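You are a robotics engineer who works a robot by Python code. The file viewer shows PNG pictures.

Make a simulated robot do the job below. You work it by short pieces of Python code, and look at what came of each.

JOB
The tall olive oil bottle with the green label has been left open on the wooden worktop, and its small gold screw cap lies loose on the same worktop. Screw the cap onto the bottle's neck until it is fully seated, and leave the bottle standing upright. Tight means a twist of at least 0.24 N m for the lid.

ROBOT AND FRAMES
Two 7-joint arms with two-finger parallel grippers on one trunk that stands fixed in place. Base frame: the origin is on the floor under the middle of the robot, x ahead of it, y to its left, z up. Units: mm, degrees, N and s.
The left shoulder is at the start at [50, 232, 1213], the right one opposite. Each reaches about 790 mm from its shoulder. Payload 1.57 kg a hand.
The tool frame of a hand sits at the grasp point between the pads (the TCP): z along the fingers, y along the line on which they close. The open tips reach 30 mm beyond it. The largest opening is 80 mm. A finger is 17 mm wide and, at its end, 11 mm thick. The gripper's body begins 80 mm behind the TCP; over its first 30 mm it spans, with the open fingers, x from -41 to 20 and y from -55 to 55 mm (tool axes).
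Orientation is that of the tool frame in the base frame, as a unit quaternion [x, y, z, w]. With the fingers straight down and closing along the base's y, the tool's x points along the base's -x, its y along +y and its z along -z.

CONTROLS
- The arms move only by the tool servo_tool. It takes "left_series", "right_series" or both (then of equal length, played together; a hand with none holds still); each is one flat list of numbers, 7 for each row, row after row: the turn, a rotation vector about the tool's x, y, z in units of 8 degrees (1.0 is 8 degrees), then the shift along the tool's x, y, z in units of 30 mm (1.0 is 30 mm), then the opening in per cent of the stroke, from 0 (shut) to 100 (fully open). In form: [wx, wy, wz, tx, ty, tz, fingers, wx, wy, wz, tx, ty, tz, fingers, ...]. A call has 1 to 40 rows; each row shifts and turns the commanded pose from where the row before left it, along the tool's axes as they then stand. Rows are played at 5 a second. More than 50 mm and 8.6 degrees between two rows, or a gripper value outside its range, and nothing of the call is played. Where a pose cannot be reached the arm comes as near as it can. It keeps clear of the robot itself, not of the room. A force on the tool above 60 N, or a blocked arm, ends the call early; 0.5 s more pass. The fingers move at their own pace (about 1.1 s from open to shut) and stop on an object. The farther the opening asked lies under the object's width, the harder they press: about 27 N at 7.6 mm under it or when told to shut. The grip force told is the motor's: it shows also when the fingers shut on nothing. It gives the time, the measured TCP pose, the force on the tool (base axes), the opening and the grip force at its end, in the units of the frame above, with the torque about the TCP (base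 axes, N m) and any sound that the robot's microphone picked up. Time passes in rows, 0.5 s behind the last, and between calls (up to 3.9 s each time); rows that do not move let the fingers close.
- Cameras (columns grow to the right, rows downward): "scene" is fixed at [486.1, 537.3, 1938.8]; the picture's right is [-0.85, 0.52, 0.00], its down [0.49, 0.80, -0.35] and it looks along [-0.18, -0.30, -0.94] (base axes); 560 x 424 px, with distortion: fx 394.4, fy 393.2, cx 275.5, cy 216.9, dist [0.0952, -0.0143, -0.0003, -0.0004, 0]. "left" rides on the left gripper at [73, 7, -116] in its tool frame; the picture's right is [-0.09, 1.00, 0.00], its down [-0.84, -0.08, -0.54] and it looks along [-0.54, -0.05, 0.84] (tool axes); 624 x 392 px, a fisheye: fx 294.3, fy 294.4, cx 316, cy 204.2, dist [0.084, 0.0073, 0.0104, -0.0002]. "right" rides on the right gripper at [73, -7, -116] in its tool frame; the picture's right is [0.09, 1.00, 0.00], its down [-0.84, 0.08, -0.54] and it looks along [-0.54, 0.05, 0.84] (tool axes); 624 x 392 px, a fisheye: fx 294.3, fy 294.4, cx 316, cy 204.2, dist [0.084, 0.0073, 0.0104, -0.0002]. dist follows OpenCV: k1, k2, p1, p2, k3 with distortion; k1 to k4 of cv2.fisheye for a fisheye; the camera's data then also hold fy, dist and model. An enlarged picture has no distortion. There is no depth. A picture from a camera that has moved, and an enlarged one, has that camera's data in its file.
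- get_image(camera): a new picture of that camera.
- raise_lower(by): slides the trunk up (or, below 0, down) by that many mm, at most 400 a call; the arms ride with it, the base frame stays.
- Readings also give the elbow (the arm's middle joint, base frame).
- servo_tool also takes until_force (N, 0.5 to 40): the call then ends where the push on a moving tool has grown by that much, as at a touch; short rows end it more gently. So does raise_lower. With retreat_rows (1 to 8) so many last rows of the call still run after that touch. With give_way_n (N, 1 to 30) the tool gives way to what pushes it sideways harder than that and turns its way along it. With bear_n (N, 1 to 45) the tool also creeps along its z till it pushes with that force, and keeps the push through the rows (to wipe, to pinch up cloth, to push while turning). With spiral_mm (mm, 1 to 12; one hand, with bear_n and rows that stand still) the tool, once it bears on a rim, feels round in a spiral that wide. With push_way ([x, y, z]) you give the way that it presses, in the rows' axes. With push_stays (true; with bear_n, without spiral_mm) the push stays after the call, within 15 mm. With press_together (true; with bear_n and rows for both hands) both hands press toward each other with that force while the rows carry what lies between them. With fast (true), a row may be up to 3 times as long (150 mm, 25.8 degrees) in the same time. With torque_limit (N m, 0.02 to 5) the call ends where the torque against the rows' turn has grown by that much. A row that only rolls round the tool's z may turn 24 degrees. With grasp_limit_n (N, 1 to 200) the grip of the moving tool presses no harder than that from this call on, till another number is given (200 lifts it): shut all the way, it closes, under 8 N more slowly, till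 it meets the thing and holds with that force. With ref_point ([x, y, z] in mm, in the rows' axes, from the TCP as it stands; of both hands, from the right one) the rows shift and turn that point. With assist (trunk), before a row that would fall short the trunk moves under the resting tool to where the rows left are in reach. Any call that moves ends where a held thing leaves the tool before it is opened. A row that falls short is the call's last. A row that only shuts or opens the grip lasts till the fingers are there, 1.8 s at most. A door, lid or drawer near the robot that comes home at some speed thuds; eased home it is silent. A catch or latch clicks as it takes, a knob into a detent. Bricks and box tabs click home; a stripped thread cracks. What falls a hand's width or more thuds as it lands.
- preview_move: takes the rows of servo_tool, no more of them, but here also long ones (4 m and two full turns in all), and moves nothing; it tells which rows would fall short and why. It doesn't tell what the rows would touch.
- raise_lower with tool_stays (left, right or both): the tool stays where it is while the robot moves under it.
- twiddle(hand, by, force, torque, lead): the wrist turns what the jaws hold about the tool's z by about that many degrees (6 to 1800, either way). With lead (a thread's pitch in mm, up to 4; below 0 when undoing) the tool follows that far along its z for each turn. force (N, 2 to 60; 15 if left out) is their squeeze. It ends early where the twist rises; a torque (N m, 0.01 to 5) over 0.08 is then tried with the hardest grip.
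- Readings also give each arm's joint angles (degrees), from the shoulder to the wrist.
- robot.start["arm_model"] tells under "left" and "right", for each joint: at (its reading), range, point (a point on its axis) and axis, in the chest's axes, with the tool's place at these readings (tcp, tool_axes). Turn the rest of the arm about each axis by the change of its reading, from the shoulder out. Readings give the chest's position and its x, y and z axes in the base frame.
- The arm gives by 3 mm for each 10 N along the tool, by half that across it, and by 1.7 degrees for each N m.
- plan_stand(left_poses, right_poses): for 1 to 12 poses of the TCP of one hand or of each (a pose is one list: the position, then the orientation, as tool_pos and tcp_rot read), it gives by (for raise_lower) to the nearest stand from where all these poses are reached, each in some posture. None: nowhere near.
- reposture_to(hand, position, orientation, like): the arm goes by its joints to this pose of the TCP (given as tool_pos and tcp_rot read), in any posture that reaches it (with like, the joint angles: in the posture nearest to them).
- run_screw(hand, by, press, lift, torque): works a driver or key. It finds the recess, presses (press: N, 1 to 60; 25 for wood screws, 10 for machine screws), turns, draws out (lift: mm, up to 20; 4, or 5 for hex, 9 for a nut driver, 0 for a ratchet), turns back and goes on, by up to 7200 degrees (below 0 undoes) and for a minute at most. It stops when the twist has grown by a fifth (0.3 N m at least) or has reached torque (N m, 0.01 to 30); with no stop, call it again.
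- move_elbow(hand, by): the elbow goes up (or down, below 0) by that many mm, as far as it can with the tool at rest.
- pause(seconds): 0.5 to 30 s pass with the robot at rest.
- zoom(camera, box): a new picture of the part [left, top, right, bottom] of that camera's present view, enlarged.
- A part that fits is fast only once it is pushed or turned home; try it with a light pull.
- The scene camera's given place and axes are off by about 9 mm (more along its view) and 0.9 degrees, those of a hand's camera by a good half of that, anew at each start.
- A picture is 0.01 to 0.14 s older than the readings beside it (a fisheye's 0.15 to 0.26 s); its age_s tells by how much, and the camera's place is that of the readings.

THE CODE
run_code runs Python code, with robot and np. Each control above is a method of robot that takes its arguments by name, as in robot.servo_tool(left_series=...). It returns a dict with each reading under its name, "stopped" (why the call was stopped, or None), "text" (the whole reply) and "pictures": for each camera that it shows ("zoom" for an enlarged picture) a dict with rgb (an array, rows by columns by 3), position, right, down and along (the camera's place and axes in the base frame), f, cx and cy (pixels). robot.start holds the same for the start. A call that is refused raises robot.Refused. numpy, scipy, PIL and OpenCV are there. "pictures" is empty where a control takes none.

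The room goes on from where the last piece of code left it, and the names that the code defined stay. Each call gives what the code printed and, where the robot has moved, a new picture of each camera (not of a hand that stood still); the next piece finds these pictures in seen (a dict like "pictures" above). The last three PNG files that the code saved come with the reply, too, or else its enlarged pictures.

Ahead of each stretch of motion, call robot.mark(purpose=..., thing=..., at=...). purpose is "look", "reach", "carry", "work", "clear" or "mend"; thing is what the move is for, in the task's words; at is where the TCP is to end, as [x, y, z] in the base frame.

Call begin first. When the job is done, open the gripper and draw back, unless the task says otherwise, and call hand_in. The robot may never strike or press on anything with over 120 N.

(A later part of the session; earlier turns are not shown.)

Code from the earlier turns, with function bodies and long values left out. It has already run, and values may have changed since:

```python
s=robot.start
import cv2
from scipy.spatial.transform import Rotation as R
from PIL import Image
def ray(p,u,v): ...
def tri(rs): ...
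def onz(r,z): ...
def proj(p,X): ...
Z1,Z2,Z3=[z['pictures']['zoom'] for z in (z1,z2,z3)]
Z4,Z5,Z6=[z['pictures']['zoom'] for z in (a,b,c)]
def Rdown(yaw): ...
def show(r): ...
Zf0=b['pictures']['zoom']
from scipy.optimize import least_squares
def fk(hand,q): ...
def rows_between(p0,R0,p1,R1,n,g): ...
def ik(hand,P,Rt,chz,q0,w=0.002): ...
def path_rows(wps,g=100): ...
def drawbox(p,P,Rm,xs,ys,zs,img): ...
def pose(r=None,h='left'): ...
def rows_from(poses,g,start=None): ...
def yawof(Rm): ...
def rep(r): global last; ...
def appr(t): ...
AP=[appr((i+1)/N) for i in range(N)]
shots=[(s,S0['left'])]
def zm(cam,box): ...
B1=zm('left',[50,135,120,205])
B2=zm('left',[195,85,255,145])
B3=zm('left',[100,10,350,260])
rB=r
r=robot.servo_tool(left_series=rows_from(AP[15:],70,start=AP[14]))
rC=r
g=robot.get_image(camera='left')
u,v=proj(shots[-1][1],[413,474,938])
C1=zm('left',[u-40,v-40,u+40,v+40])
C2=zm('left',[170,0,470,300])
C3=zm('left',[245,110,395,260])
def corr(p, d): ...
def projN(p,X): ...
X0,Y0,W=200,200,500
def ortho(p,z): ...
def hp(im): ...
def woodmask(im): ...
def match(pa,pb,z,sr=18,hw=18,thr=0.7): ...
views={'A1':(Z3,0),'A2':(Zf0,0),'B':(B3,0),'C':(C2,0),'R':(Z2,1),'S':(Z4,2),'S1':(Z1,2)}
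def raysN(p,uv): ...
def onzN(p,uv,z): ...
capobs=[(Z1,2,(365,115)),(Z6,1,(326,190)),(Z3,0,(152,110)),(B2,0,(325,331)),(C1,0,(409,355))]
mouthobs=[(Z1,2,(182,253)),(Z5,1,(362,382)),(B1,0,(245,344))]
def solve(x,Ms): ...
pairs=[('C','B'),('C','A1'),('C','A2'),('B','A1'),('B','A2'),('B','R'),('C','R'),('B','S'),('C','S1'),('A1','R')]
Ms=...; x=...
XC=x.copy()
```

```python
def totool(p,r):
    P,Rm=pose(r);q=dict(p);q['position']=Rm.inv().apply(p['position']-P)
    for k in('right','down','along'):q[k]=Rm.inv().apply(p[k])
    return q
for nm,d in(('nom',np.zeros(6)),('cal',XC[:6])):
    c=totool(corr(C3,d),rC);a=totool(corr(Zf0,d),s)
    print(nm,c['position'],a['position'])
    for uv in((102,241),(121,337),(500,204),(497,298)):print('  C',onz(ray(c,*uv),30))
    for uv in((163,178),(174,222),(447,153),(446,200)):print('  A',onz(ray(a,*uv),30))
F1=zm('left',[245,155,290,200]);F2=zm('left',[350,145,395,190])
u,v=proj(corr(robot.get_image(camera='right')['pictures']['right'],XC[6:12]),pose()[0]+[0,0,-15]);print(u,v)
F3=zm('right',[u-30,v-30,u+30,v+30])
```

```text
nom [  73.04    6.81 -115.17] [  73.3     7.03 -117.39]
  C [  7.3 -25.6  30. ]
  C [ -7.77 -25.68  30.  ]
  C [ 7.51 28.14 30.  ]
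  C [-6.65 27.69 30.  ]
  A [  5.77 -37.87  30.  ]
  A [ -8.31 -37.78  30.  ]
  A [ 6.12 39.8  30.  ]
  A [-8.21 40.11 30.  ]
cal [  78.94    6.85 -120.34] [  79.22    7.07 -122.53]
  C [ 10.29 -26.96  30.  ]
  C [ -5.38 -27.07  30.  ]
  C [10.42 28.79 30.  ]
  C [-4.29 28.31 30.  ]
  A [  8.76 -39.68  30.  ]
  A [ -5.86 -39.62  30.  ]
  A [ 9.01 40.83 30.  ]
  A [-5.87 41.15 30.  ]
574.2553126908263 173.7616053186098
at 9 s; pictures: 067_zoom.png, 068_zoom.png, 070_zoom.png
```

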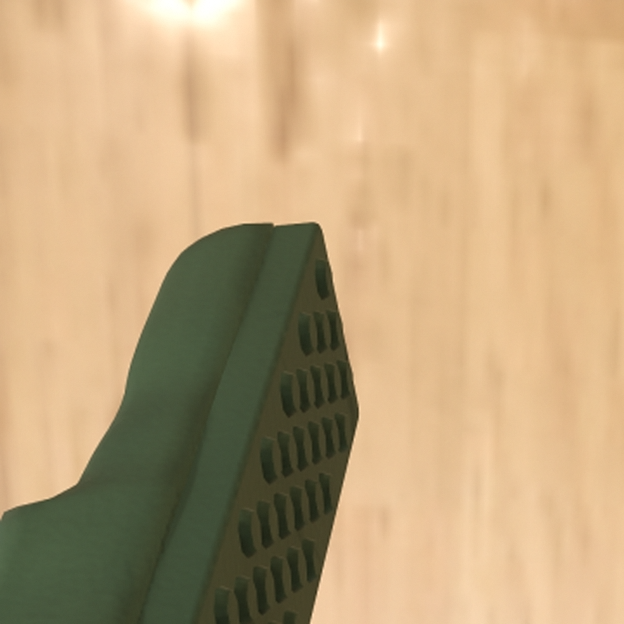

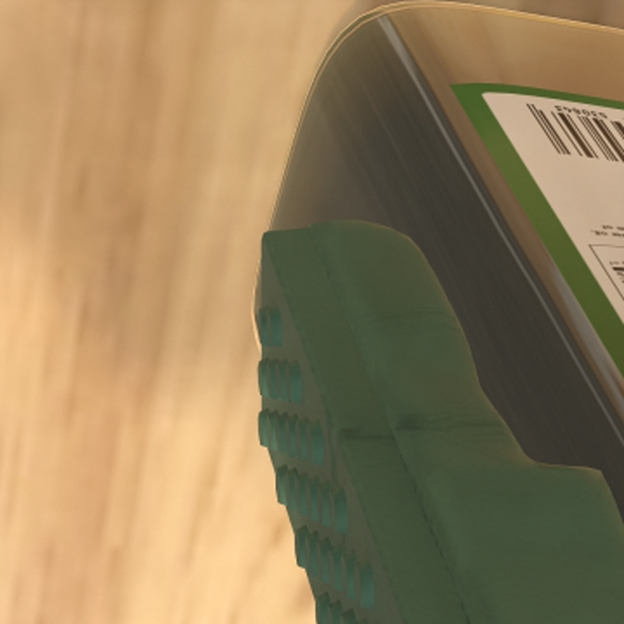

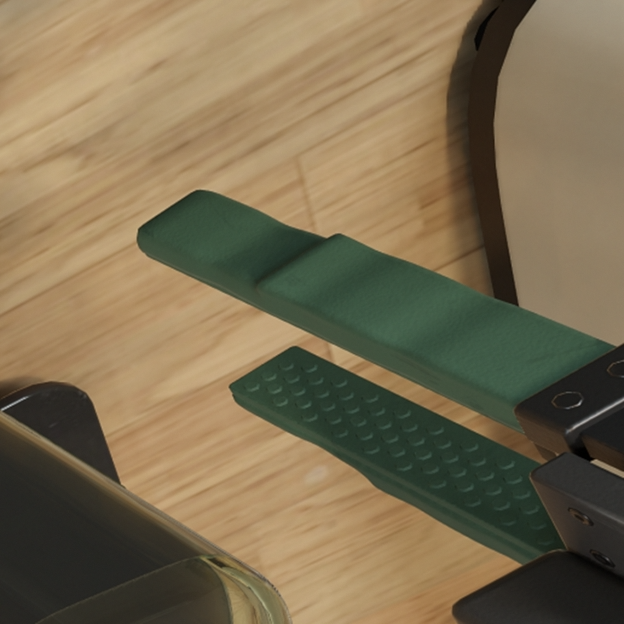

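```python
print({k:v['position'] for k,v in rC['pictures'].items()})
print([p['position'] for p in (shots[-1][1],C1,C2,C3,F1,F2)])
r=robot.pause(seconds=0.5);rep(r);print(r['text'])
print(robot.get_image(camera='left')['pictures']['left']['position'])
```

```text
{}
[array([ 357.7,  520.8, 1226.1]), array([ 357.7,  520.8, 1226.1]), array([ 357.7,  520.8, 1226.1]), array([ 357.7,  520.8, 1226.1]), array([ 357.7,  520.8, 1226.1]), array([ 357.7,  520.8, 1226.1])]
t 9.3 stop None P [ 413.8  472.7 1110.9] yaw 325.0 zaxis [-0.21 -0.29] F [-0.5, 0.8, -0.5] M [0.0, 0.02, 0.02] gap 55.8 grip 0.0 q [-20.7, 134.6, -1.3, 86.3, -43.9, 71.3, 141.2] chest [-0.5, -0.3, 1213.5]
time_s: 9.3
left_tool_pos: [413.8, 472.7, 1110.9]
left_tcp_rot: [0.301, 0.954, -0.003, -0.001]
left_force: [-0.5, 0.8, -0.5]
left_mean force: [0.25, 0.2, -0.23]
left_moment: [0.0, 0.02, 0.02]
left_finger_gap: 55.8
left_grip_force: 0.0
left_joint angles: [-20.7, 134.6, -1.3, 86.3, -43.9, 71.3, 141.2]
left_elbow: [141.3, 443.4, 1398.4]
right_tool_pos: [348.0, 17.4, 1360.7]
right_tcp_rot: [0.001, 1.0, 0.001, 0.001]
right_force: [0.5, 0.3, 0.2]
right_mean force: [0.26, 0.28, 0.24]
right_moment: [0.01, 0.01, 0.02]
right_finger_gap: 80.0
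right_grip_force: 0.0
right_joint angles: [140.3, -0.2, -89.8, 56.9, -44.8, 114.8, -112.3]
right_elbow: [237.1, -207.6, 1440.2]
trunk travel left (down, up): [-382.0, 61.0]
chest position: [-0.5, -0.3, 1213.5]
chest axes: [[1.0, 0.0, 0.0], [0.0, 1.0, 0.0], [0.0, 0.0, 1.0]]
[ 357.9  520.7 1225.8]
at 9 s; pictures: scene
```

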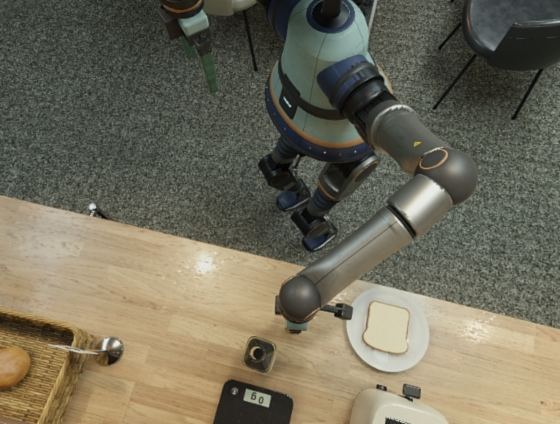

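```python
from scipy.spatial.transform import Slerp
def line(P1,R1,n,start=None,ease=False):
    P0,R0_=start or pose();rv=(R0_.inv()*R1).as_rotvec();out=[]
    for i in range(n):
        t=(i+1)/n
        if ease:t=1-(1-t)**1.5
        out.append((P0+(np.array(P1,float)-P0)*t,R0_*R.from_rotvec(rv*t)))
    return out
robot.mark(purpose='reach',thing='gold screw cap',at=[424,481,943])
r=robot.servo_tool(left_series=rows_from(line([423.5,481,972],Rdown(325),6,ease=True),70));rep(r);rD=r
g=robot.get_image(camera='left');shots.append((r,g['pictures']['left']))
D2=zm('left',[170,0,470,300]);D1=zm('left',[255,90,385,220])
u,v=proj(corr(robot.get_image(camera='right')['pictures']['right'],XC[6:12]),[424,481,935])
D3=zm('right',[u-25,v-25,u+25,v+25])
print(totool(D1,r)['position'])
```

```text
t 10.9 stop None P [424.2 480.8 971.6] yaw 325.1 zaxis [0.03 0.11] F [-0.8, 0.5, 0.5] M [-0.05, -0.02, 0.03] gap 55.8 grip 0.1 q [-40.8, 131.1, 0.6, 86.4, -47.4, 52.0, 142.2] chest [-0.6, -0.4, 1213.5]
[  73.56    6.98 -116.14]
at 11 s; pictures: scene, left, 076_zoom.png, 077_zoom.png, 079_zoom.png
```

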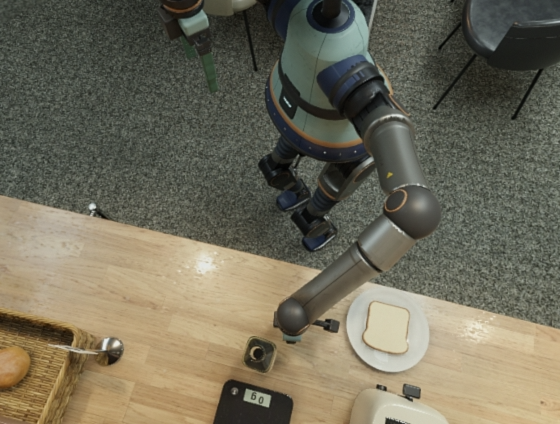

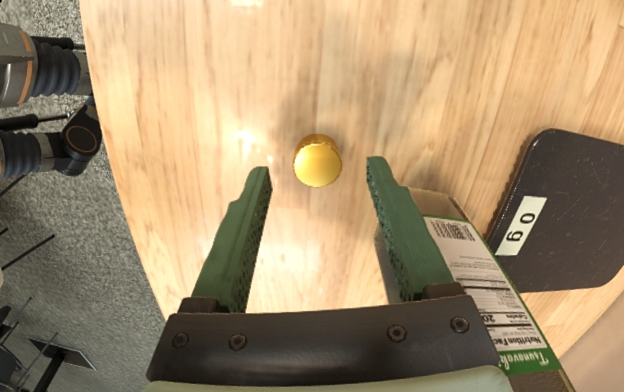

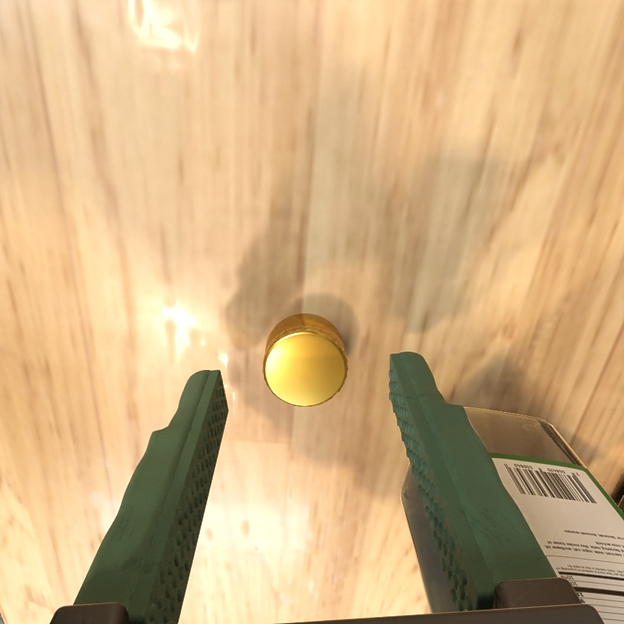

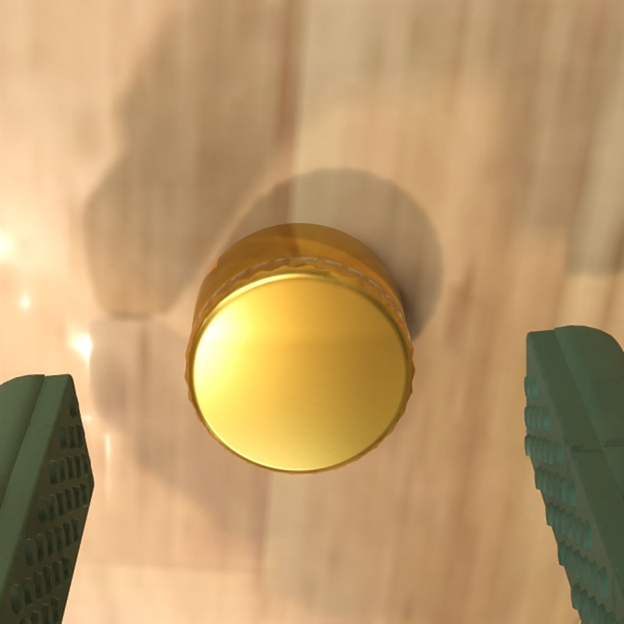

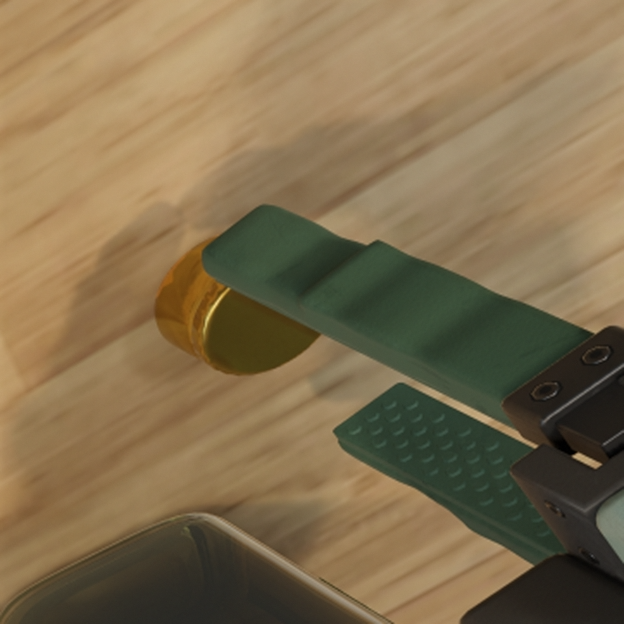

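```python
views['D']=(D2,0)
capobs=capobs[:5]+[(D1,0,(300,372))]
Mn=np.mean([np.c_[t['right'],t['down'],t['along']] for t in (totool(Z3,s),totool(B3,rB),totool(C2,rC),totool(D2,rD))],0)
print(Mn)
Mn=R.from_matrix(Mn).as_matrix()
def camtool(p):
    Rt=np.c_[p['right'],p['down'],p['along']]@Mn.T
    return p['position']-Rt@np.array([73.3,7,-116.4]),R.from_matrix(Rt)
# fingertip observations: picture, cam index, picture giving tool pose, gap, sx, sy, uv
tipobs=[(C3,0,C3,55.8,1,-1,(102,241)),(C3,0,C3,55.8,-1,-1,(121,337)),(C3,0,C3,55.8,1,1,(500,204)),
 (F1,0,F1,55.8,1,-1,(319,222)),(F1,0,F1,55.8,-1,-1,(359,416)),(F2,0,F2,55.8,1,1,(263,232)),
 (Zf0,0,Zf0,79.8,1,-1,(163,178)),(Zf0,0,Zf0,79.8,-1,-1,(174,222)),(Zf0,0,Zf0,79.8,1,1,(447,153)),(Zf0,0,Zf0,79.8,-1,1,(446,200)),
 (D3,1,D2,55.8,1,1,(400,382)),(D3,1,D2,55.8,-1,1,(334,432)),(F3,1,C2,55.8,1,1,(297,346)),(F3,1,C2,55.8,-1,1,(229,388))]
def solve2(x,Ms):
    def f(x):
        out=[]
        for a,b,ua,ub in Ms:
            pa=corr(views[a][0],x[6*views[a][1]:][:6]);pb=corr(views[b][0],x[6*views[b][1]:][:6])
            out.append(((onzN(pa,ua,x[18])-onzN(pb,ub,x[18]))[:,:2]/0.5*min(1,np.sqrt(12/len(ua)))).ravel())
        for obs,X in ((capobs,x[19:22]),(mouthobs,x[22:25])):
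            for p,c,uv in obs:
                o,d=ray(corr(p,x[6*c:6*c+6]),*uv);out.append(np.cross(X-o,d)/0.5)
        for p,c,pt,gap,sx,sy,uv in tipobs:
            P,Rm=camtool(pt);X=P+Rm.apply([sx*x[25],sy*(gap/2+x[26]),30])
            o,d=ray(corr(p,x[6*c:6*c+6]),*uv);out.append(np.cross(X-o,d)/(0.25 if c==0 else 0.6))
        out.append(x[:18]/np.r_[[.35]*3,[3,3,6],[.35]*3,[3,3,6],[.6]*3,5,5,9])
        return np.concatenate(out)
    rr=least_squares(f,x,loss='soft_l1');print('tip res',np.linalg.norm(rr.fun[-18-3*len(tipobs):-18].reshape(-1,3),axis=1));return rr.x,np.sqrt(np.diag(np.linalg.inv(rr.jac.T@rr.jac)))
x=np.r_[XC[:25],7.5,0]
for a,b in [('D','C'),('D','B'),('D','R')]:
    m=match(corr(views[a][0],x[6*views[a][1]:][:6]),corr(views[b][0],x[6*views[b][1]:][:6]),x[18],sr=5)
    if len(m)>1: Ms.append((a,b,np.array([k[0] for k in m]),np.array([k[1] for k in m])))
x,sd=solve2(x,Ms);print(x,'\n',sd);XC=x.copy()
for a,b,ua,ub in Ms[-3:]:
    pa=corr(views[a][0],x[6*views[a][1]:][:6]);pb=corr(views[b][0],x[6*views[b][1]:][:6]);e=(onzN(pa,ua,x[18])-onzN(pb,ub,x[18]))[:,:2]
    print(a,b,len(ua),np.median(e,0),np.median(abs(e),0))
P,Rm=camtool(D1);print(P,pose()[0])
c=corr(D1,x[:6]);ct=onz(ray(c,300,372),x[21]);print('cap',ct,'in tool',Rm.inv().apply(ct-P))
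print('dia',np.linalg.norm(onz(ray(c,185,372),x[21]-2)-onz(ray(c,415,368),x[21]-2)))
print('bottom rim',np.linalg.norm((onz(ray(c,297,223),x[18])-ct)[:2]))
```

```text
[[-0.09 -0.84 -0.54]
 [ 1.   -0.08 -0.05]
 [ 0.   -0.54  0.84]]
tip res [1.42 1.19 0.9  1.09 1.8  0.93 0.19 4.75 0.05 4.02 2.14 2.68 2.13 2.29]
[  -0.21    0.01    0.09   -1.33   -0.17  -10.59   -0.03    0.15   -0.34
   -0.58    1.07    4.65   -0.45   -0.79   -0.58   -3.24    1.63  -11.1
  910.44  423.85  481.32  930.01  517.52  503.78 1197.63    8.09    0.99] 
 [0.03 0.02 0.03 0.11 0.17 0.4  0.09 0.09 0.06 0.71 1.21 1.48 0.24 0.12
 0.07 2.21 4.15 1.64 0.48 0.29 0.26 0.78 0.77 1.09 1.13 0.14 0.14]
D C 28 [0.8  0.04] [0.8  0.09]
D B 28 [ 0.52 -0.07] [0.52 0.17]
D R 22 [0.45 0.02] [0.45 0.11]
[424.04 481.17 971.28] [424.2 480.8 971.6]
cap [423.89 481.42 930.01] in tool [ 0.22 -0.09 41.27]
dia 31.658518971718745
bottom rim 14.044853111372028
at 11 s; pictures: none, as the robot has not moved
```

```python
r=robot.servo_tool(left_series=rows_from(line([424.1,481.0,944.5],Rdown(325),4,ease=True),[62,55,52,52]),until_force=5);rep(r)
if r['stopped'] is None:
    r=robot.servo_tool(left_series=[0,0,0,0,0,0,0]);rep(r)
rE=r
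E1=zm('left',[245,110,395,260])
u,v=proj(corr(robot.get_image(camera='right')['pictures']['right'],XC[6:12]),[424,481,935])
E3=zm('right',[u-25,v-25,u+25,v+25])
```

```text
t 12.7 stop None P [424.  482.2 943.9] yaw 325.0 zaxis [0.1  0.33] F [0.9, -0.4, 0.0] M [-0.01, -0.04, 0.0] gap 41.0 grip 0.0 q [-46.4, 129.8, 3.3, 85.1, -49.2, 49.3, 143.0] chest [-0.5, -0.0, 1213.7]
t 13.3 stop None P [424.  482.1 943.9] yaw 325.0 zaxis [0.1  0.33] F [-1.4, -0.4, -0.7] M [0.03, 0.02, -0.01] gap 31.4 grip 26.9 q [-46.4, 129.8, 3.3, 85.1, -49.2, 49.3, 143.0] chest [-0.5, -0.0, 1213.7]
at 13 s; pictures: scene, left, 083_zoom.png, 085_zoom.png
```

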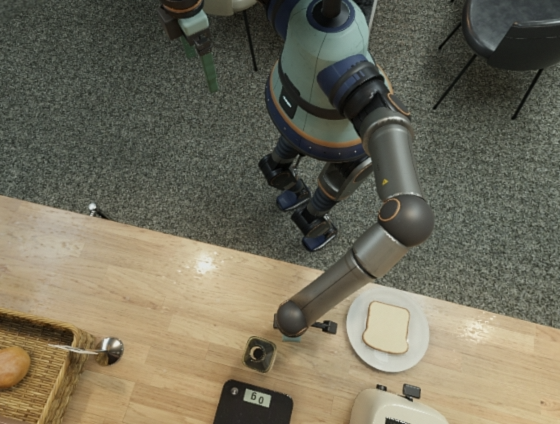

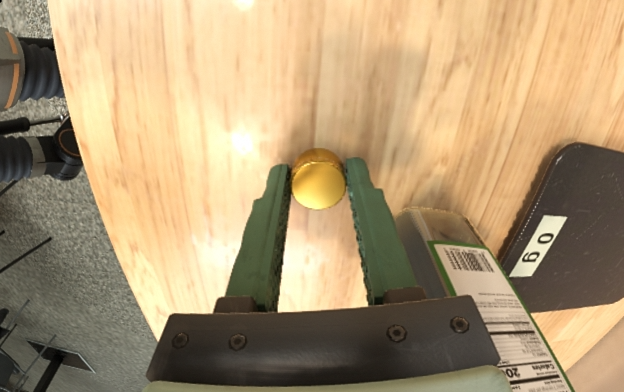

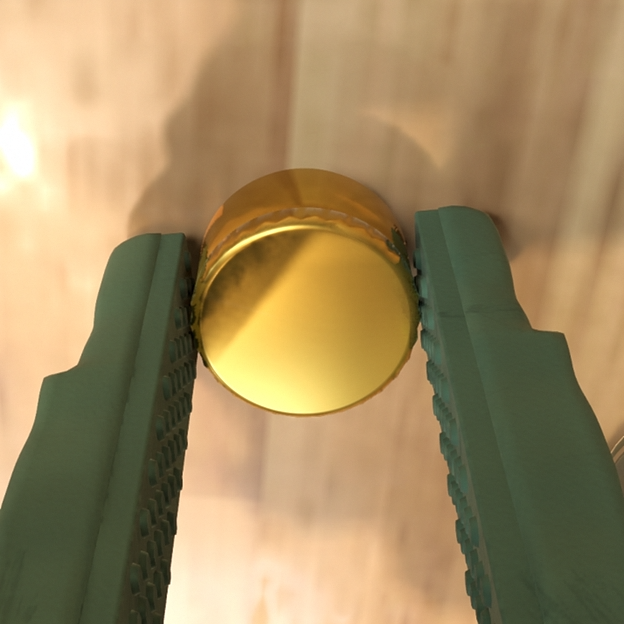

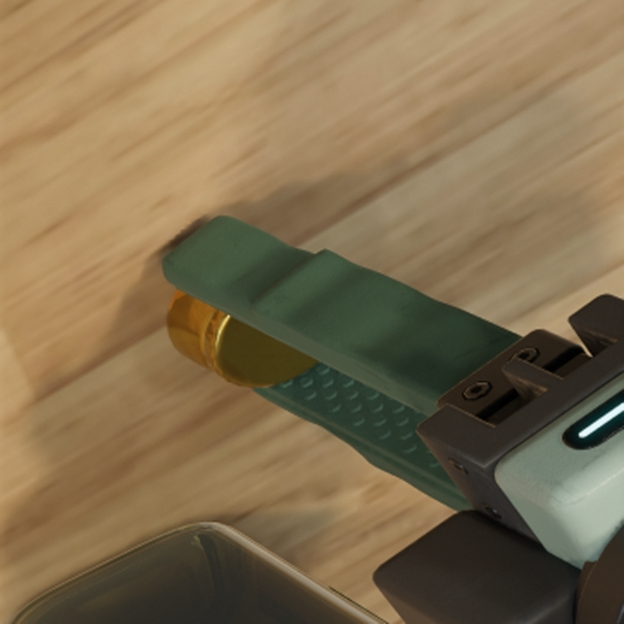

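```python
P,Rm=camtool(E1);c=corr(E1,XC[:6]);ct=onz(ray(c,306,319),XC[21]);print(P,'cap',ct,'in tool',Rm.inv().apply(ct-P))
robot.mark(purpose='carry',thing='gold screw cap',at=[517.5,503.8,1222])
r=robot.raise_lower(by=60);rep(r);print(r['trunk travel left (down, up)'])
Pn=pose()[0]
CW=[(np.array(p,float),Rdown(y)) for p,y in [([424,482,1035],325),([424,482,1075],326),([425,482,1118],327),([427,482.5,1160],329),([432,484,1198],331),([443,486,1228],333),([461,490.5,1244],335),([482,495.5,1248],337),([501,500,1247],339),([512,502.5,1245],340),([517.5,503.8,1243],340)]]
print(robot.preview_move(left_series=rows_from(CW,0))['text'])
```

```text
[424.71 483.28 944.09] cap [424.06 484.35 930.01] in tool [ 1.12  0.45 14.08]
t 14.6 stop None P [ 424.5  482.1 1002.3] yaw 325.0 zaxis [0.1  0.33] F [0.3, 0.3, 0.4] M [0.06, 0.01, 0.01] gap 31.3 grip 26.7 q [-46.5, 129.6, 3.6, 85.1, -49.6, 49.3, 143.2] chest [0.4, 0.7, 1272.9]
[-442.0, 1.0]
every row is in reach
at 15 s; pictures: scene, right, left
```

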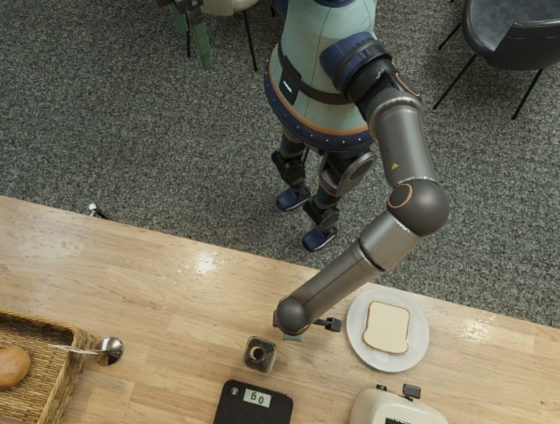

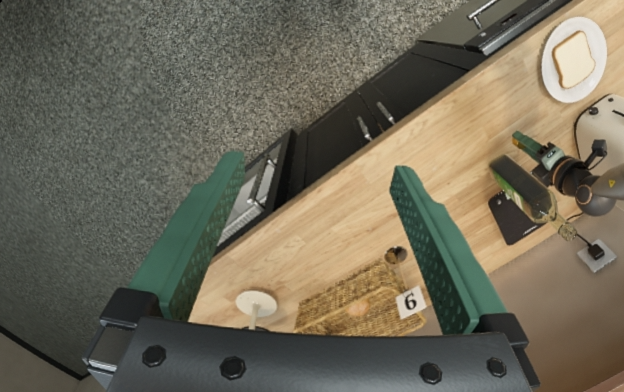

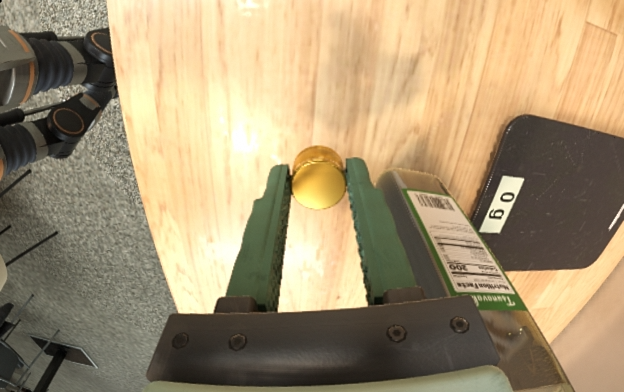

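```python
rF=r
G1=zm('left',[245,110,395,260])
rp=corr(robot.get_image(camera='right')['pictures']['right'],XC[6:12])
u,v=proj(rp,[424,482,985]);G3=zm('right',[u-20,v-20,u+20,v+20])
u,v=proj(rp,[517.5,503.8,1190]);G4=zm('right',[u-22,v-22,u+22,v+22])
```

```text
at 15 s; pictures: 090_zoom.png, 092_zoom.png, 093_zoom.png
```

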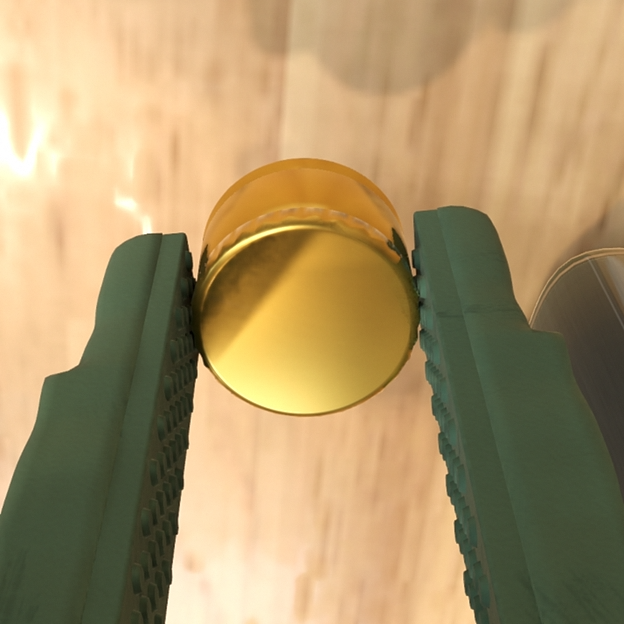

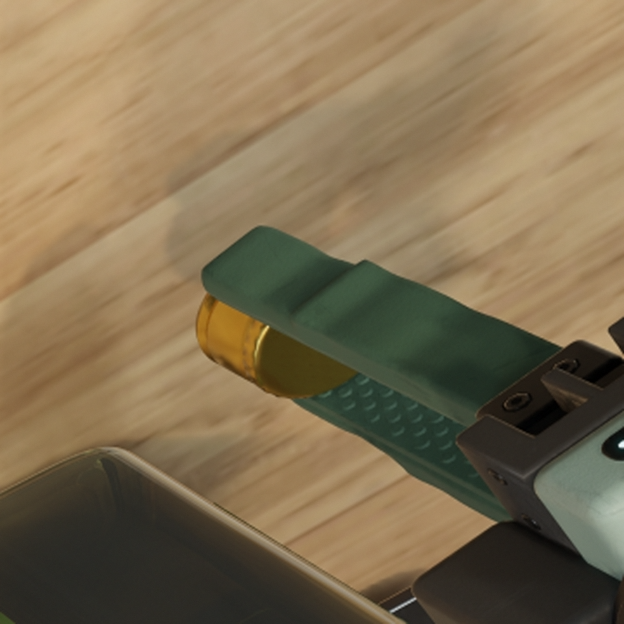

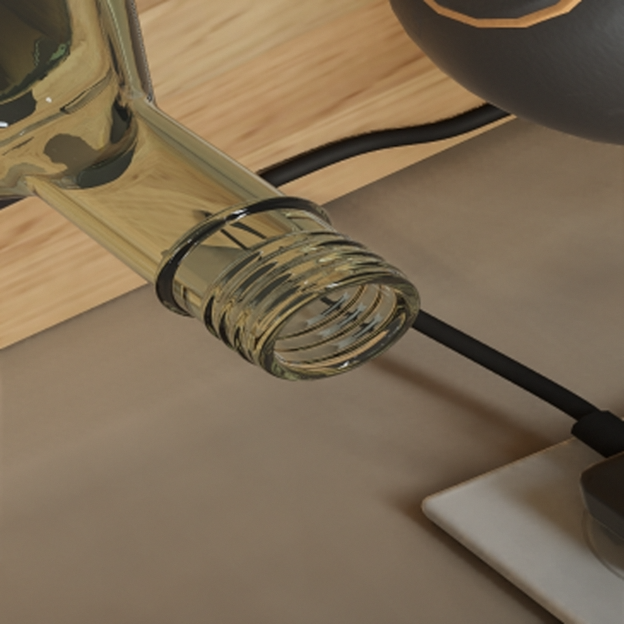

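```python
print(tri([ray(corr(G4,XC[6:12]),339,327),ray(corr(B1,XC[:6]),245,344),ray(corr(Z1,XC[12:18]),182,253)]))
r=robot.servo_tool(left_series=rows_from(CW,0));rep(r);rH=r
print(r['text'])
H1=zm('left',[245,90,395,240])
rp=corr(robot.get_image(camera='right')['pictures']['right'],XC[6:12])
u,v=proj(rp,[517.5,503.8,1205]);H4=zm('right',[u-25,v-25,u+25,v+25])
H5=zm('scene',[200,290,340,400])
print(camtool(H1)[0],camtool(H1)[1].apply([0,0,57.3]))
```

```text
(array([ 517.44,  503.78, 1197.75]), [0.3, 0.3, 0.0])
t 17.3 stop None P [ 516.9  504.  1242.4] yaw 339.9 zaxis [ 0.21 -0.15] F [0.2, 0.3, -0.1] M [0.02, -0.02, -0.02] gap 31.3 grip 26.7 q [-52.6, 145.3, 19.1, 30.5, -35.8, 96.0, 139.0] chest [0.7, 0.7, 1272.1]
time_s: 17.3
left_tool_pos: [516.9, 504.0, 1242.4]
left_tcp_rot: [0.175, 0.985, -0.001, 0.002]
left_force: [0.2, 0.3, -0.1]
left_moment: [0.02, -0.02, -0.02]
left_finger_gap: 31.3
left_grip_force: 26.7
left_joint angles: [-52.6, 145.3, 19.1, 30.5, -35.8, 96.0, 139.0]
left_elbow: [257.1, 393.3, 1409.0]
right_tool_pos: [348.2, 17.3, 1421.6]
right_tcp_rot: [0.001, 1.0, 0.001, 0.001]
right_force: [0.4, 0.3, 0.1]
right_moment: [-0.01, -0.02, 0.0]
right_finger_gap: 80.0
right_grip_force: 0.1
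right_joint angles: [140.2, -0.1, -89.7, 56.9, -44.9, 114.8, -112.3]
right_elbow: [238.9, -211.5, 1499.0]
left joints allow a turn about the tool's z of: [310.0, -30.0]
trunk travel left (down, up): [-442.0, 1.0]
chest position: [0.7, 0.7, 1272.1]
chest axes: [[1.0, 0.0, 0.0], [0.0, 1.0, 0.0001], [0.0, -0.0001, 1.0]]
[ 516.54  505.64 1242.24] [  0.28  -0.19 -57.3 ]
at 17 s; pictures: scene, left, 095_zoom.png, 097_zoom.png, 098_zoom.png
```

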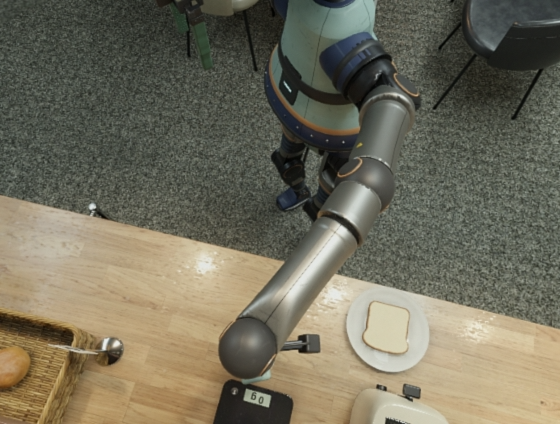

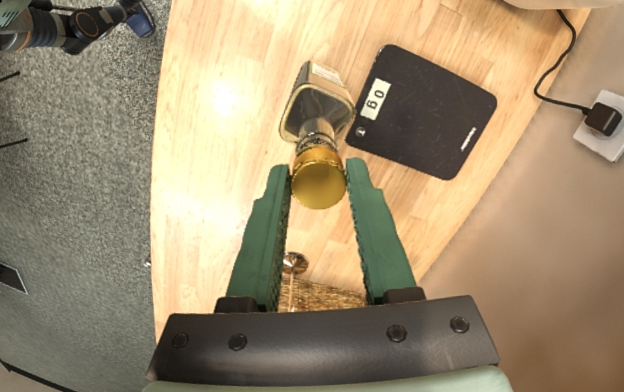

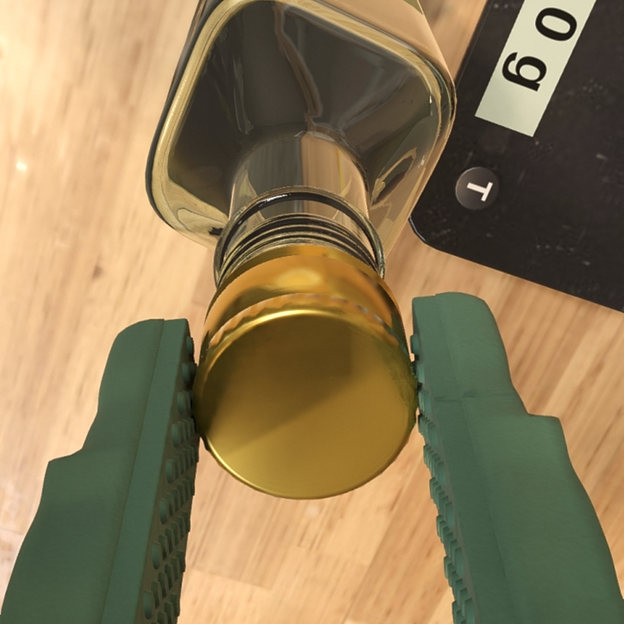

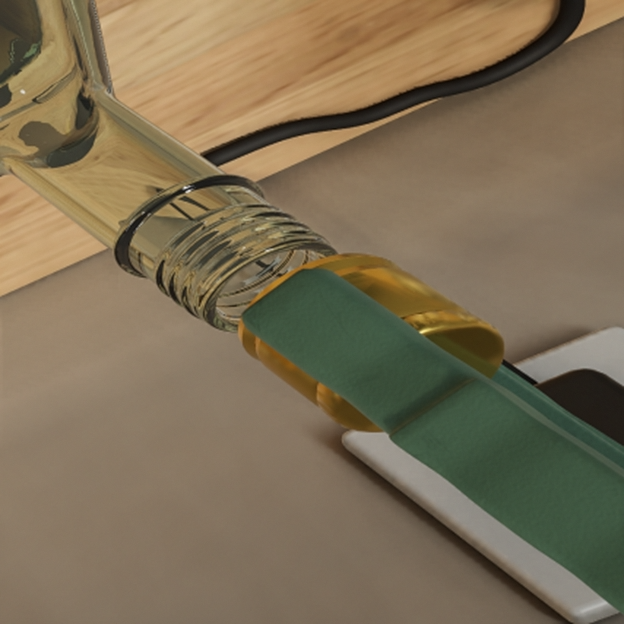

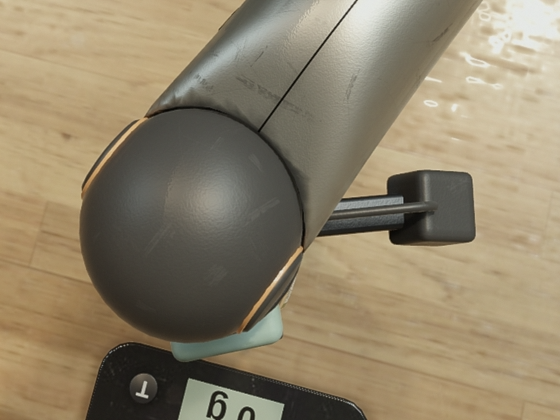

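```python
def sideview(p,C,z0,z1,hw=25,sc=14):
    # view resampled on the vertical plane through C that faces the camera (x: azimuth in mm at C)
    d=np.array(C[:2])-p['position'][:2];L=np.linalg.norm(d);az=np.arctan2(d[1],d[0])
    a,z=np.meshgrid(np.arange(-hw*sc,hw*sc)/sc,z1-np.arange(int((z1-z0)*sc*0.6))/(sc*0.6))
    X=np.stack([p['position'][0]+L*np.cos(az-a/L),p['position'][1]+L*np.sin(az-a/L),z],-1)
    uv=projN(p,X).astype(np.float32);im=cv2.remap(p['rgb'],uv[...,0],uv[...,1],cv2.INTER_CUBIC)
    for k in range(-20,21,5):
        im[::6,int((k+hw)*sc)]=(255,0,0) if k else (0,255,255)
    for zz in range(int(np.ceil(z0/10)*10),int(z1),10):
        y=int((z1-zz)*sc*0.6);cv2.putText(im,str(zz),(0,y),0,0.45,(0,0,255),1);cv2.line(im,(0,y),(50,y),(0,0,255),1)
    print('az',np.degrees(az),'L',L,'right dir',np.sin(az),-np.cos(az))
    return im
Cn=[517.5,503.8]
Image.fromarray(np.hstack([sideview(corr(H1,XC[:6]),Cn,1140,1260),sideview(corr(H4,XC[6:12]),Cn,1140,1260)])).save('sv.png')
```

```text
az -25.495399727586424 L 81.90086248655724 right dir -0.4304386269384178 -0.9026198471335369
az 64.17353582367036 L 550.545210110076 right dir 0.9001176477810271 -0.4356468984775983
at 17 s; pictures: sv.png
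```

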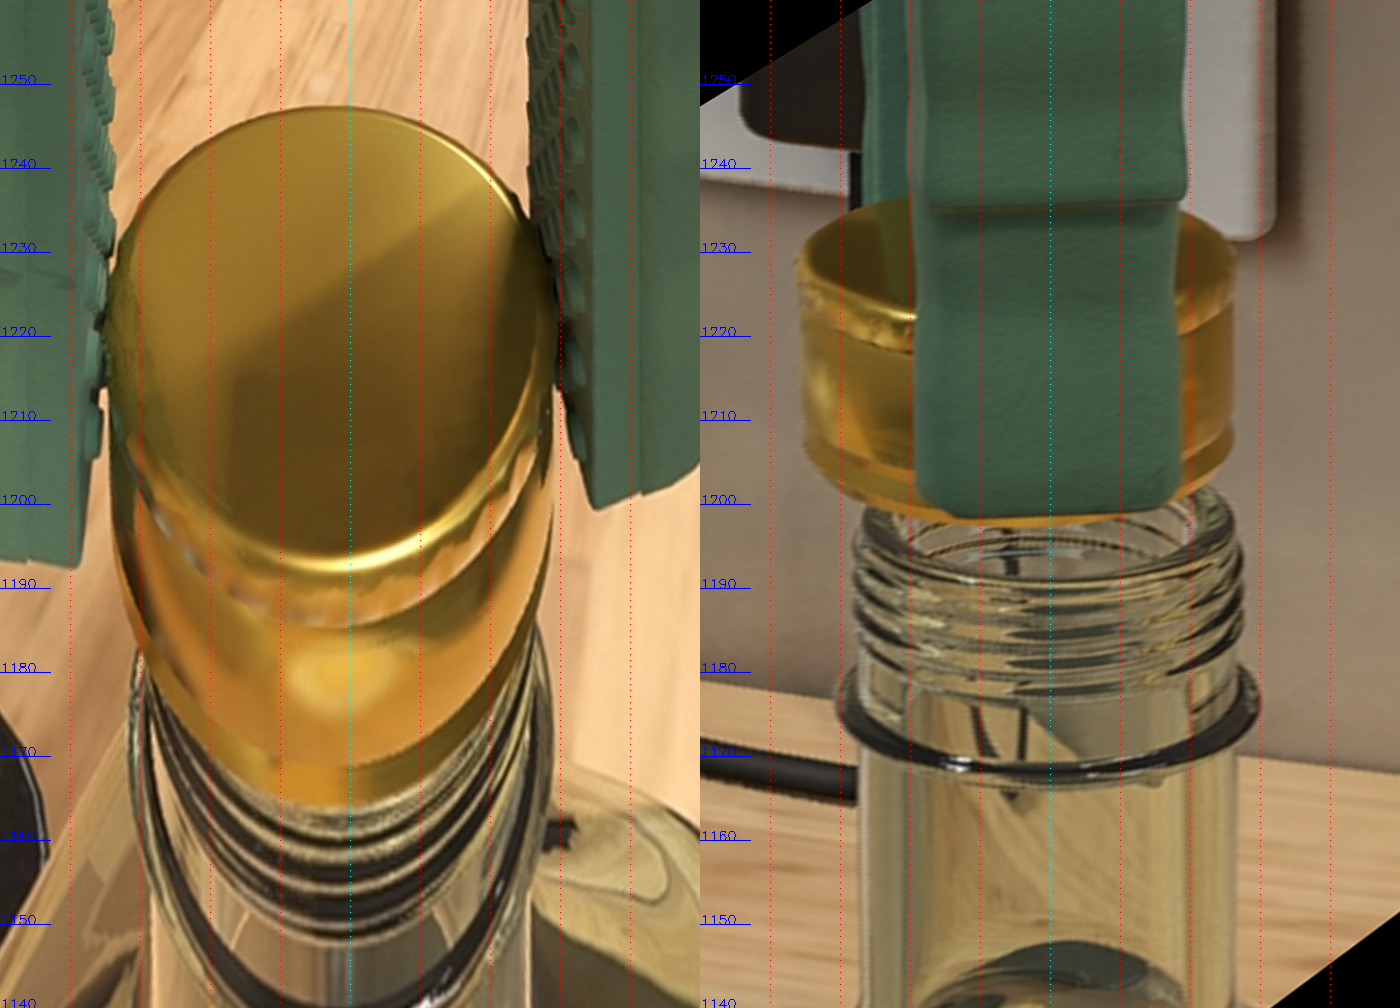

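```python
def look(z0=1140,z1=1260):
    global HL,HR
    HL=zm('left',[245,90,395,240])
    rp=corr(robot.get_image(camera='right')['pictures']['right'],XC[6:12])
    u,v=proj(rp,[517.5,503.8,1200]);HR=zm('right',[u-25,v-25,u+25,v+25])
    Image.fromarray(np.hstack([sideview(corr(HL,XC[:6]),Cn,z0,z1),sideview(corr(HR,XC[6:12]),Cn,z0,z1)])).save('sv.png')
    print('camtool',camtool(HL)[0],camtool(HL)[1].apply([0,0,57.3]))
r=robot.servo_tool(left_series=rows_from(line([518.7,502.5,1235],Rdown(340),2),0),until_force=3);rep(r)
look()
```

```text
t 18.2 stop None P [ 518.8  503.3 1235.7] yaw 339.9 zaxis [-0.11  0.02] F [0.6, -0.1, 0.6] M [0.01, 0.01, 0.0] gap 31.3 grip 27.0 q [-53.5, 145.6, 19.0, 30.6, -35.7, 95.3, 139.3] chest [0.6, 0.8, 1272.1]
az -25.214920786696307 L 77.54340427053354 right dir -0.42601490934006125 -0.9047161416820081
az 64.15505358749287 L 550.4087394438229 right dir 0.8999770717732877 -0.43593723204422286
camtool [ 519.29  503.7  1237.02] [ -0.16  -0.   -57.3 ]
at 18 s; pictures: scene, left, sv.png
```

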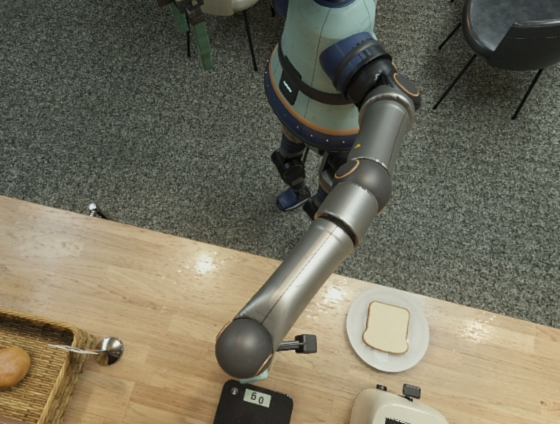

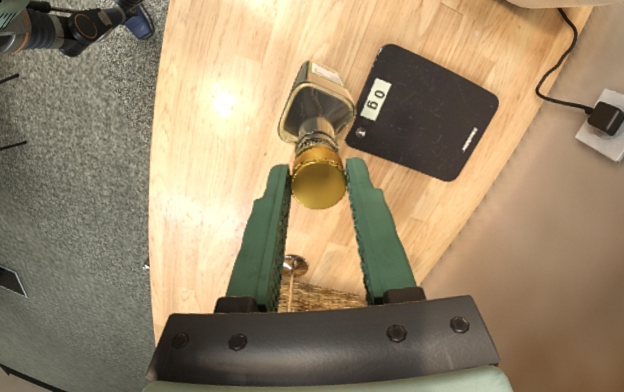

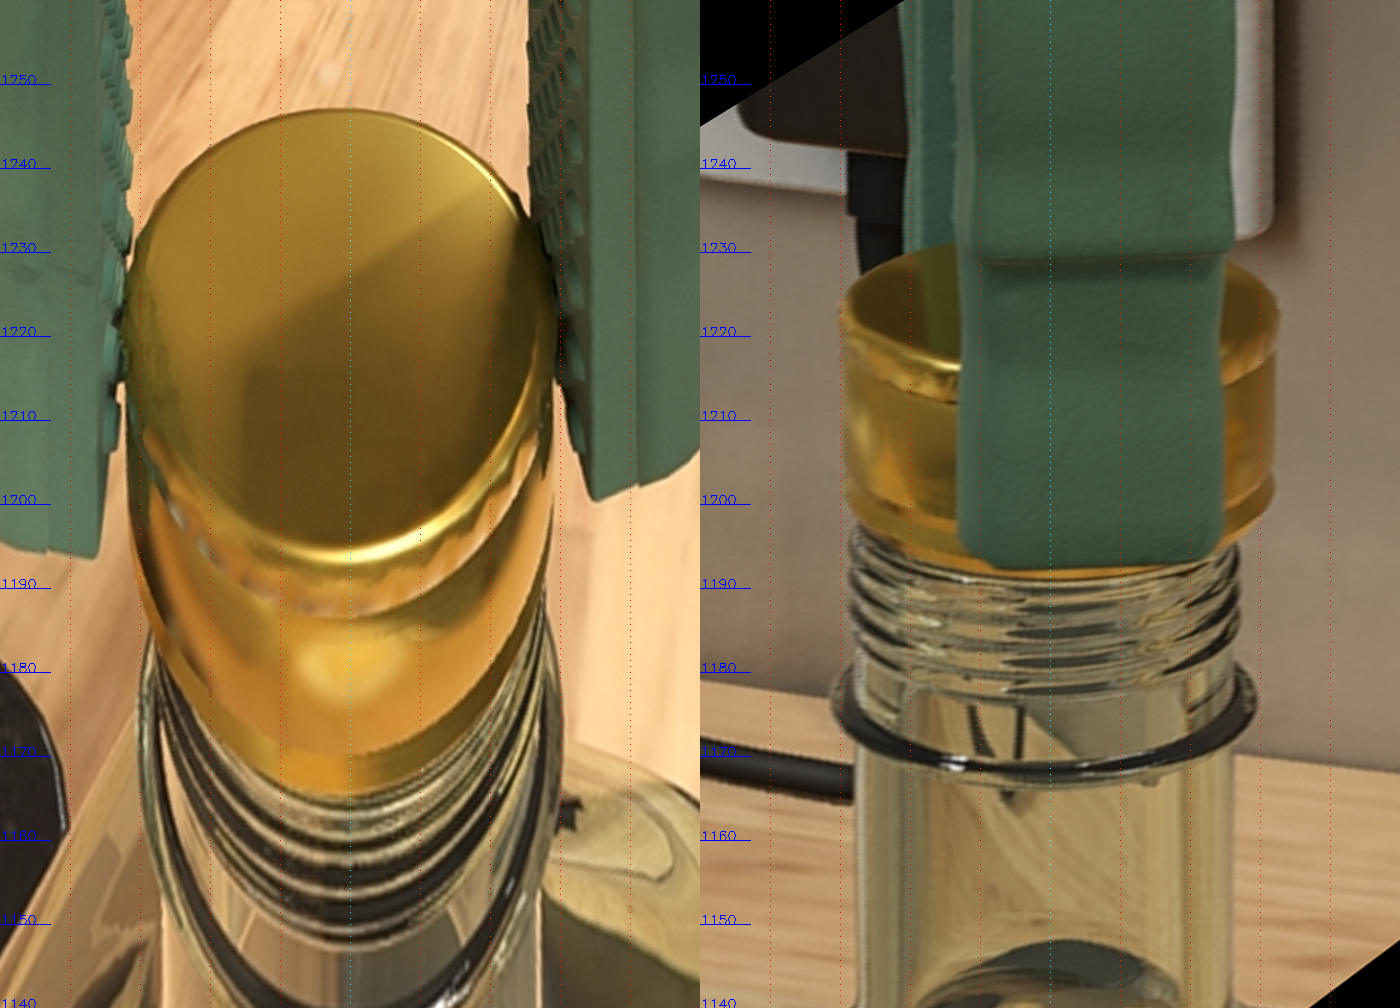

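```python
def ct_now():
    return camtool(robot.get_image(camera='left')['pictures']['left'])
def shift_rows(d,n,g=0):
    t=pose()[1].inv().apply(np.array(d,float))/30/n
    return [float(v) for v in ([0,0,0]+list(t)+[g])*n]
r=robot.servo_tool(left_series=shift_rows([-0.9,-0.3,-6],2),until_force=2.5);rep(r)
look()
```

```text
t 18.9 stop None P [ 518.7  501.8 1230.6] yaw 339.9 zaxis [-0.11  0.02] F [-0.2, 0.0, 1.0] M [-0.03, 0.03, 0.03] gap 31.3 grip 26.5 q [-52.5, 144.9, 18.6, 33.4, -36.0, 93.8, 140.1] chest [0.6, 0.8, 1272.1]
az -24.253563595151803 L 78.47436645534515 right dir -0.4107755601983486 -0.9117364965513517
az 64.1456858576633 L 550.4523405242377 right dir 0.8999057849973235 -0.4360843704242918
camtool [ 517.76  502.92 1230.64] [ -0.19   0.08 -57.3 ]
at 19 s; pictures: scene, left, sv.png
```

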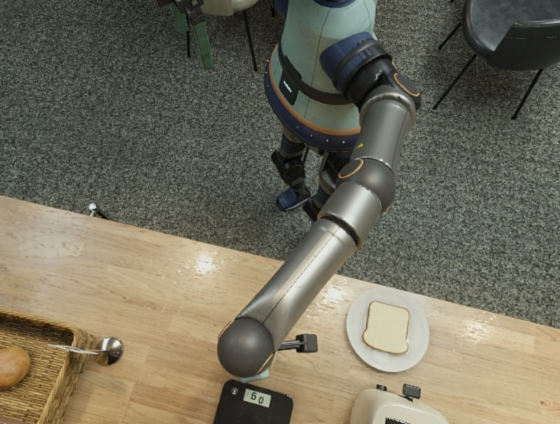

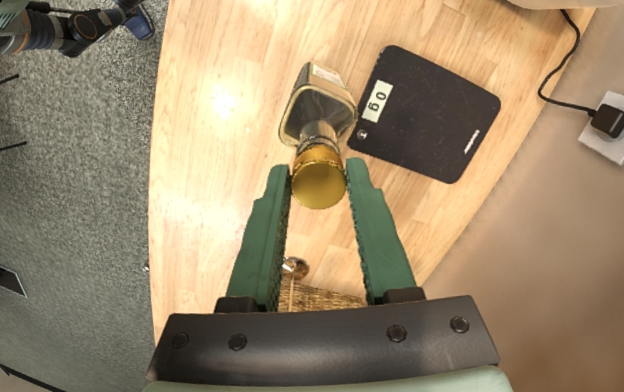

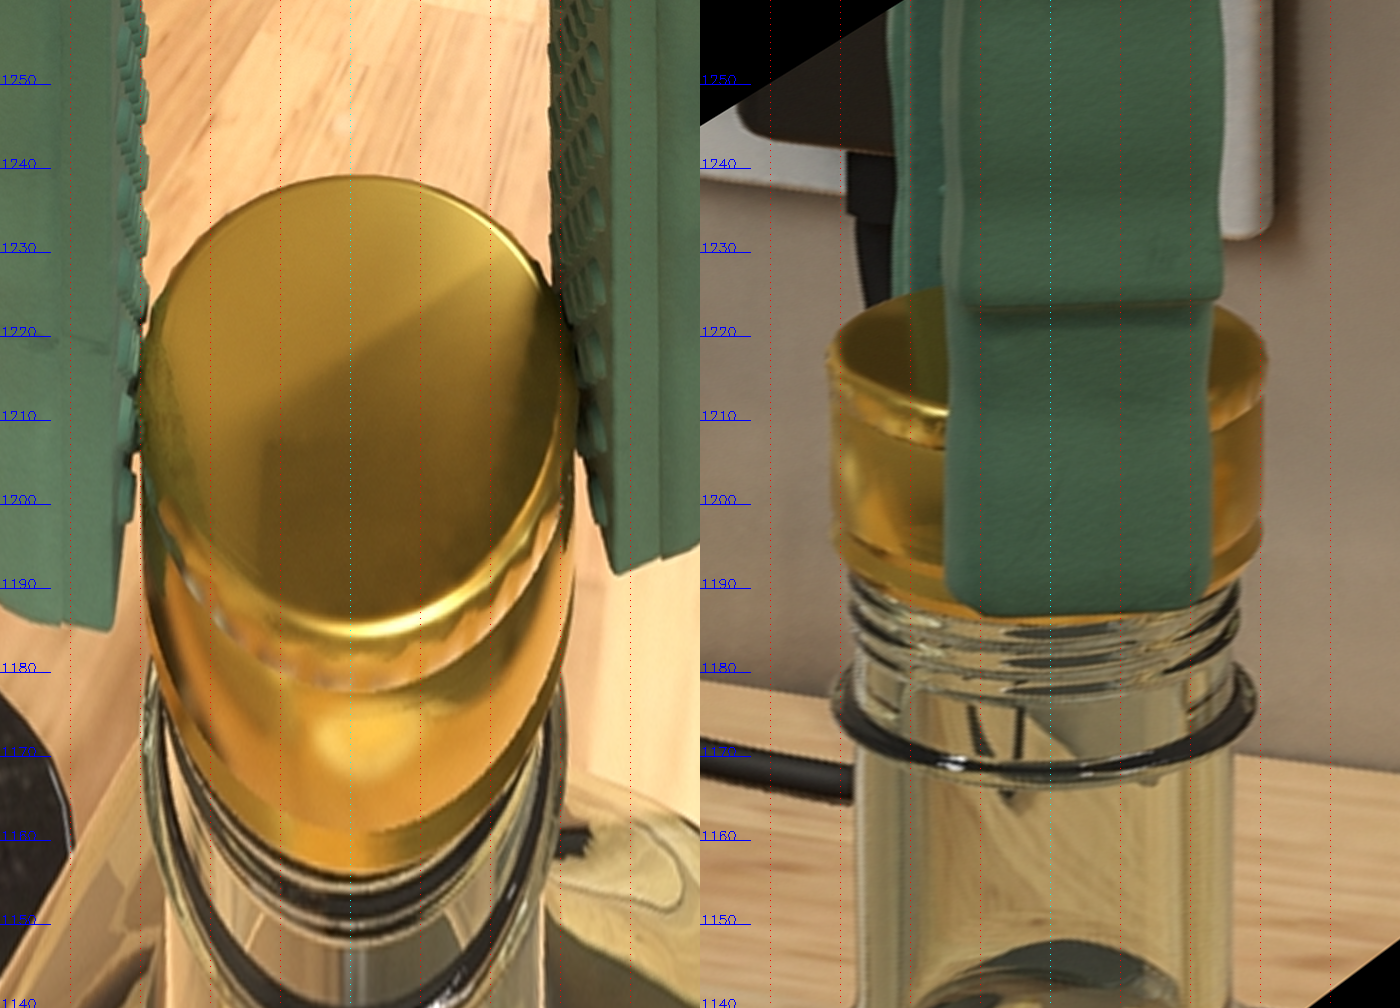

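```python
r=robot.servo_tool(left_series=shift_rows([0,0.3,-20],8),until_force=3);rep(r)
look()
```

```text
t 20.8 stop stopped in row 7 (left hand): the force on the tool changed by as much as was asked; the commanded pose now lies on the row's line, as far along as the tool got P [ 518.   502.2 1218.8] yaw 339.9 zaxis [0. 0.] F [-0.3, -0.5, 0.5] M [-0.01, -0.06, -0.01] gap 31.3 grip 27.0 q [-52.1, 144.1, 18.2, 36.5, -36.1, 91.2, 141.0] chest [0.6, 0.6, 1272.1]
az -24.16313803479134 L 77.56166887473643 right dir -0.40933612501962446 -0.912383656557875
az 64.1685900506439 L 550.6781639076303 right dir 0.9000800393771627 -0.43572459503085786
camtool [ 518.82  502.22 1218.75] [ -0.09  -0.07 -57.3 ]
at 21 s; pictures: scene, left, sv.png
```

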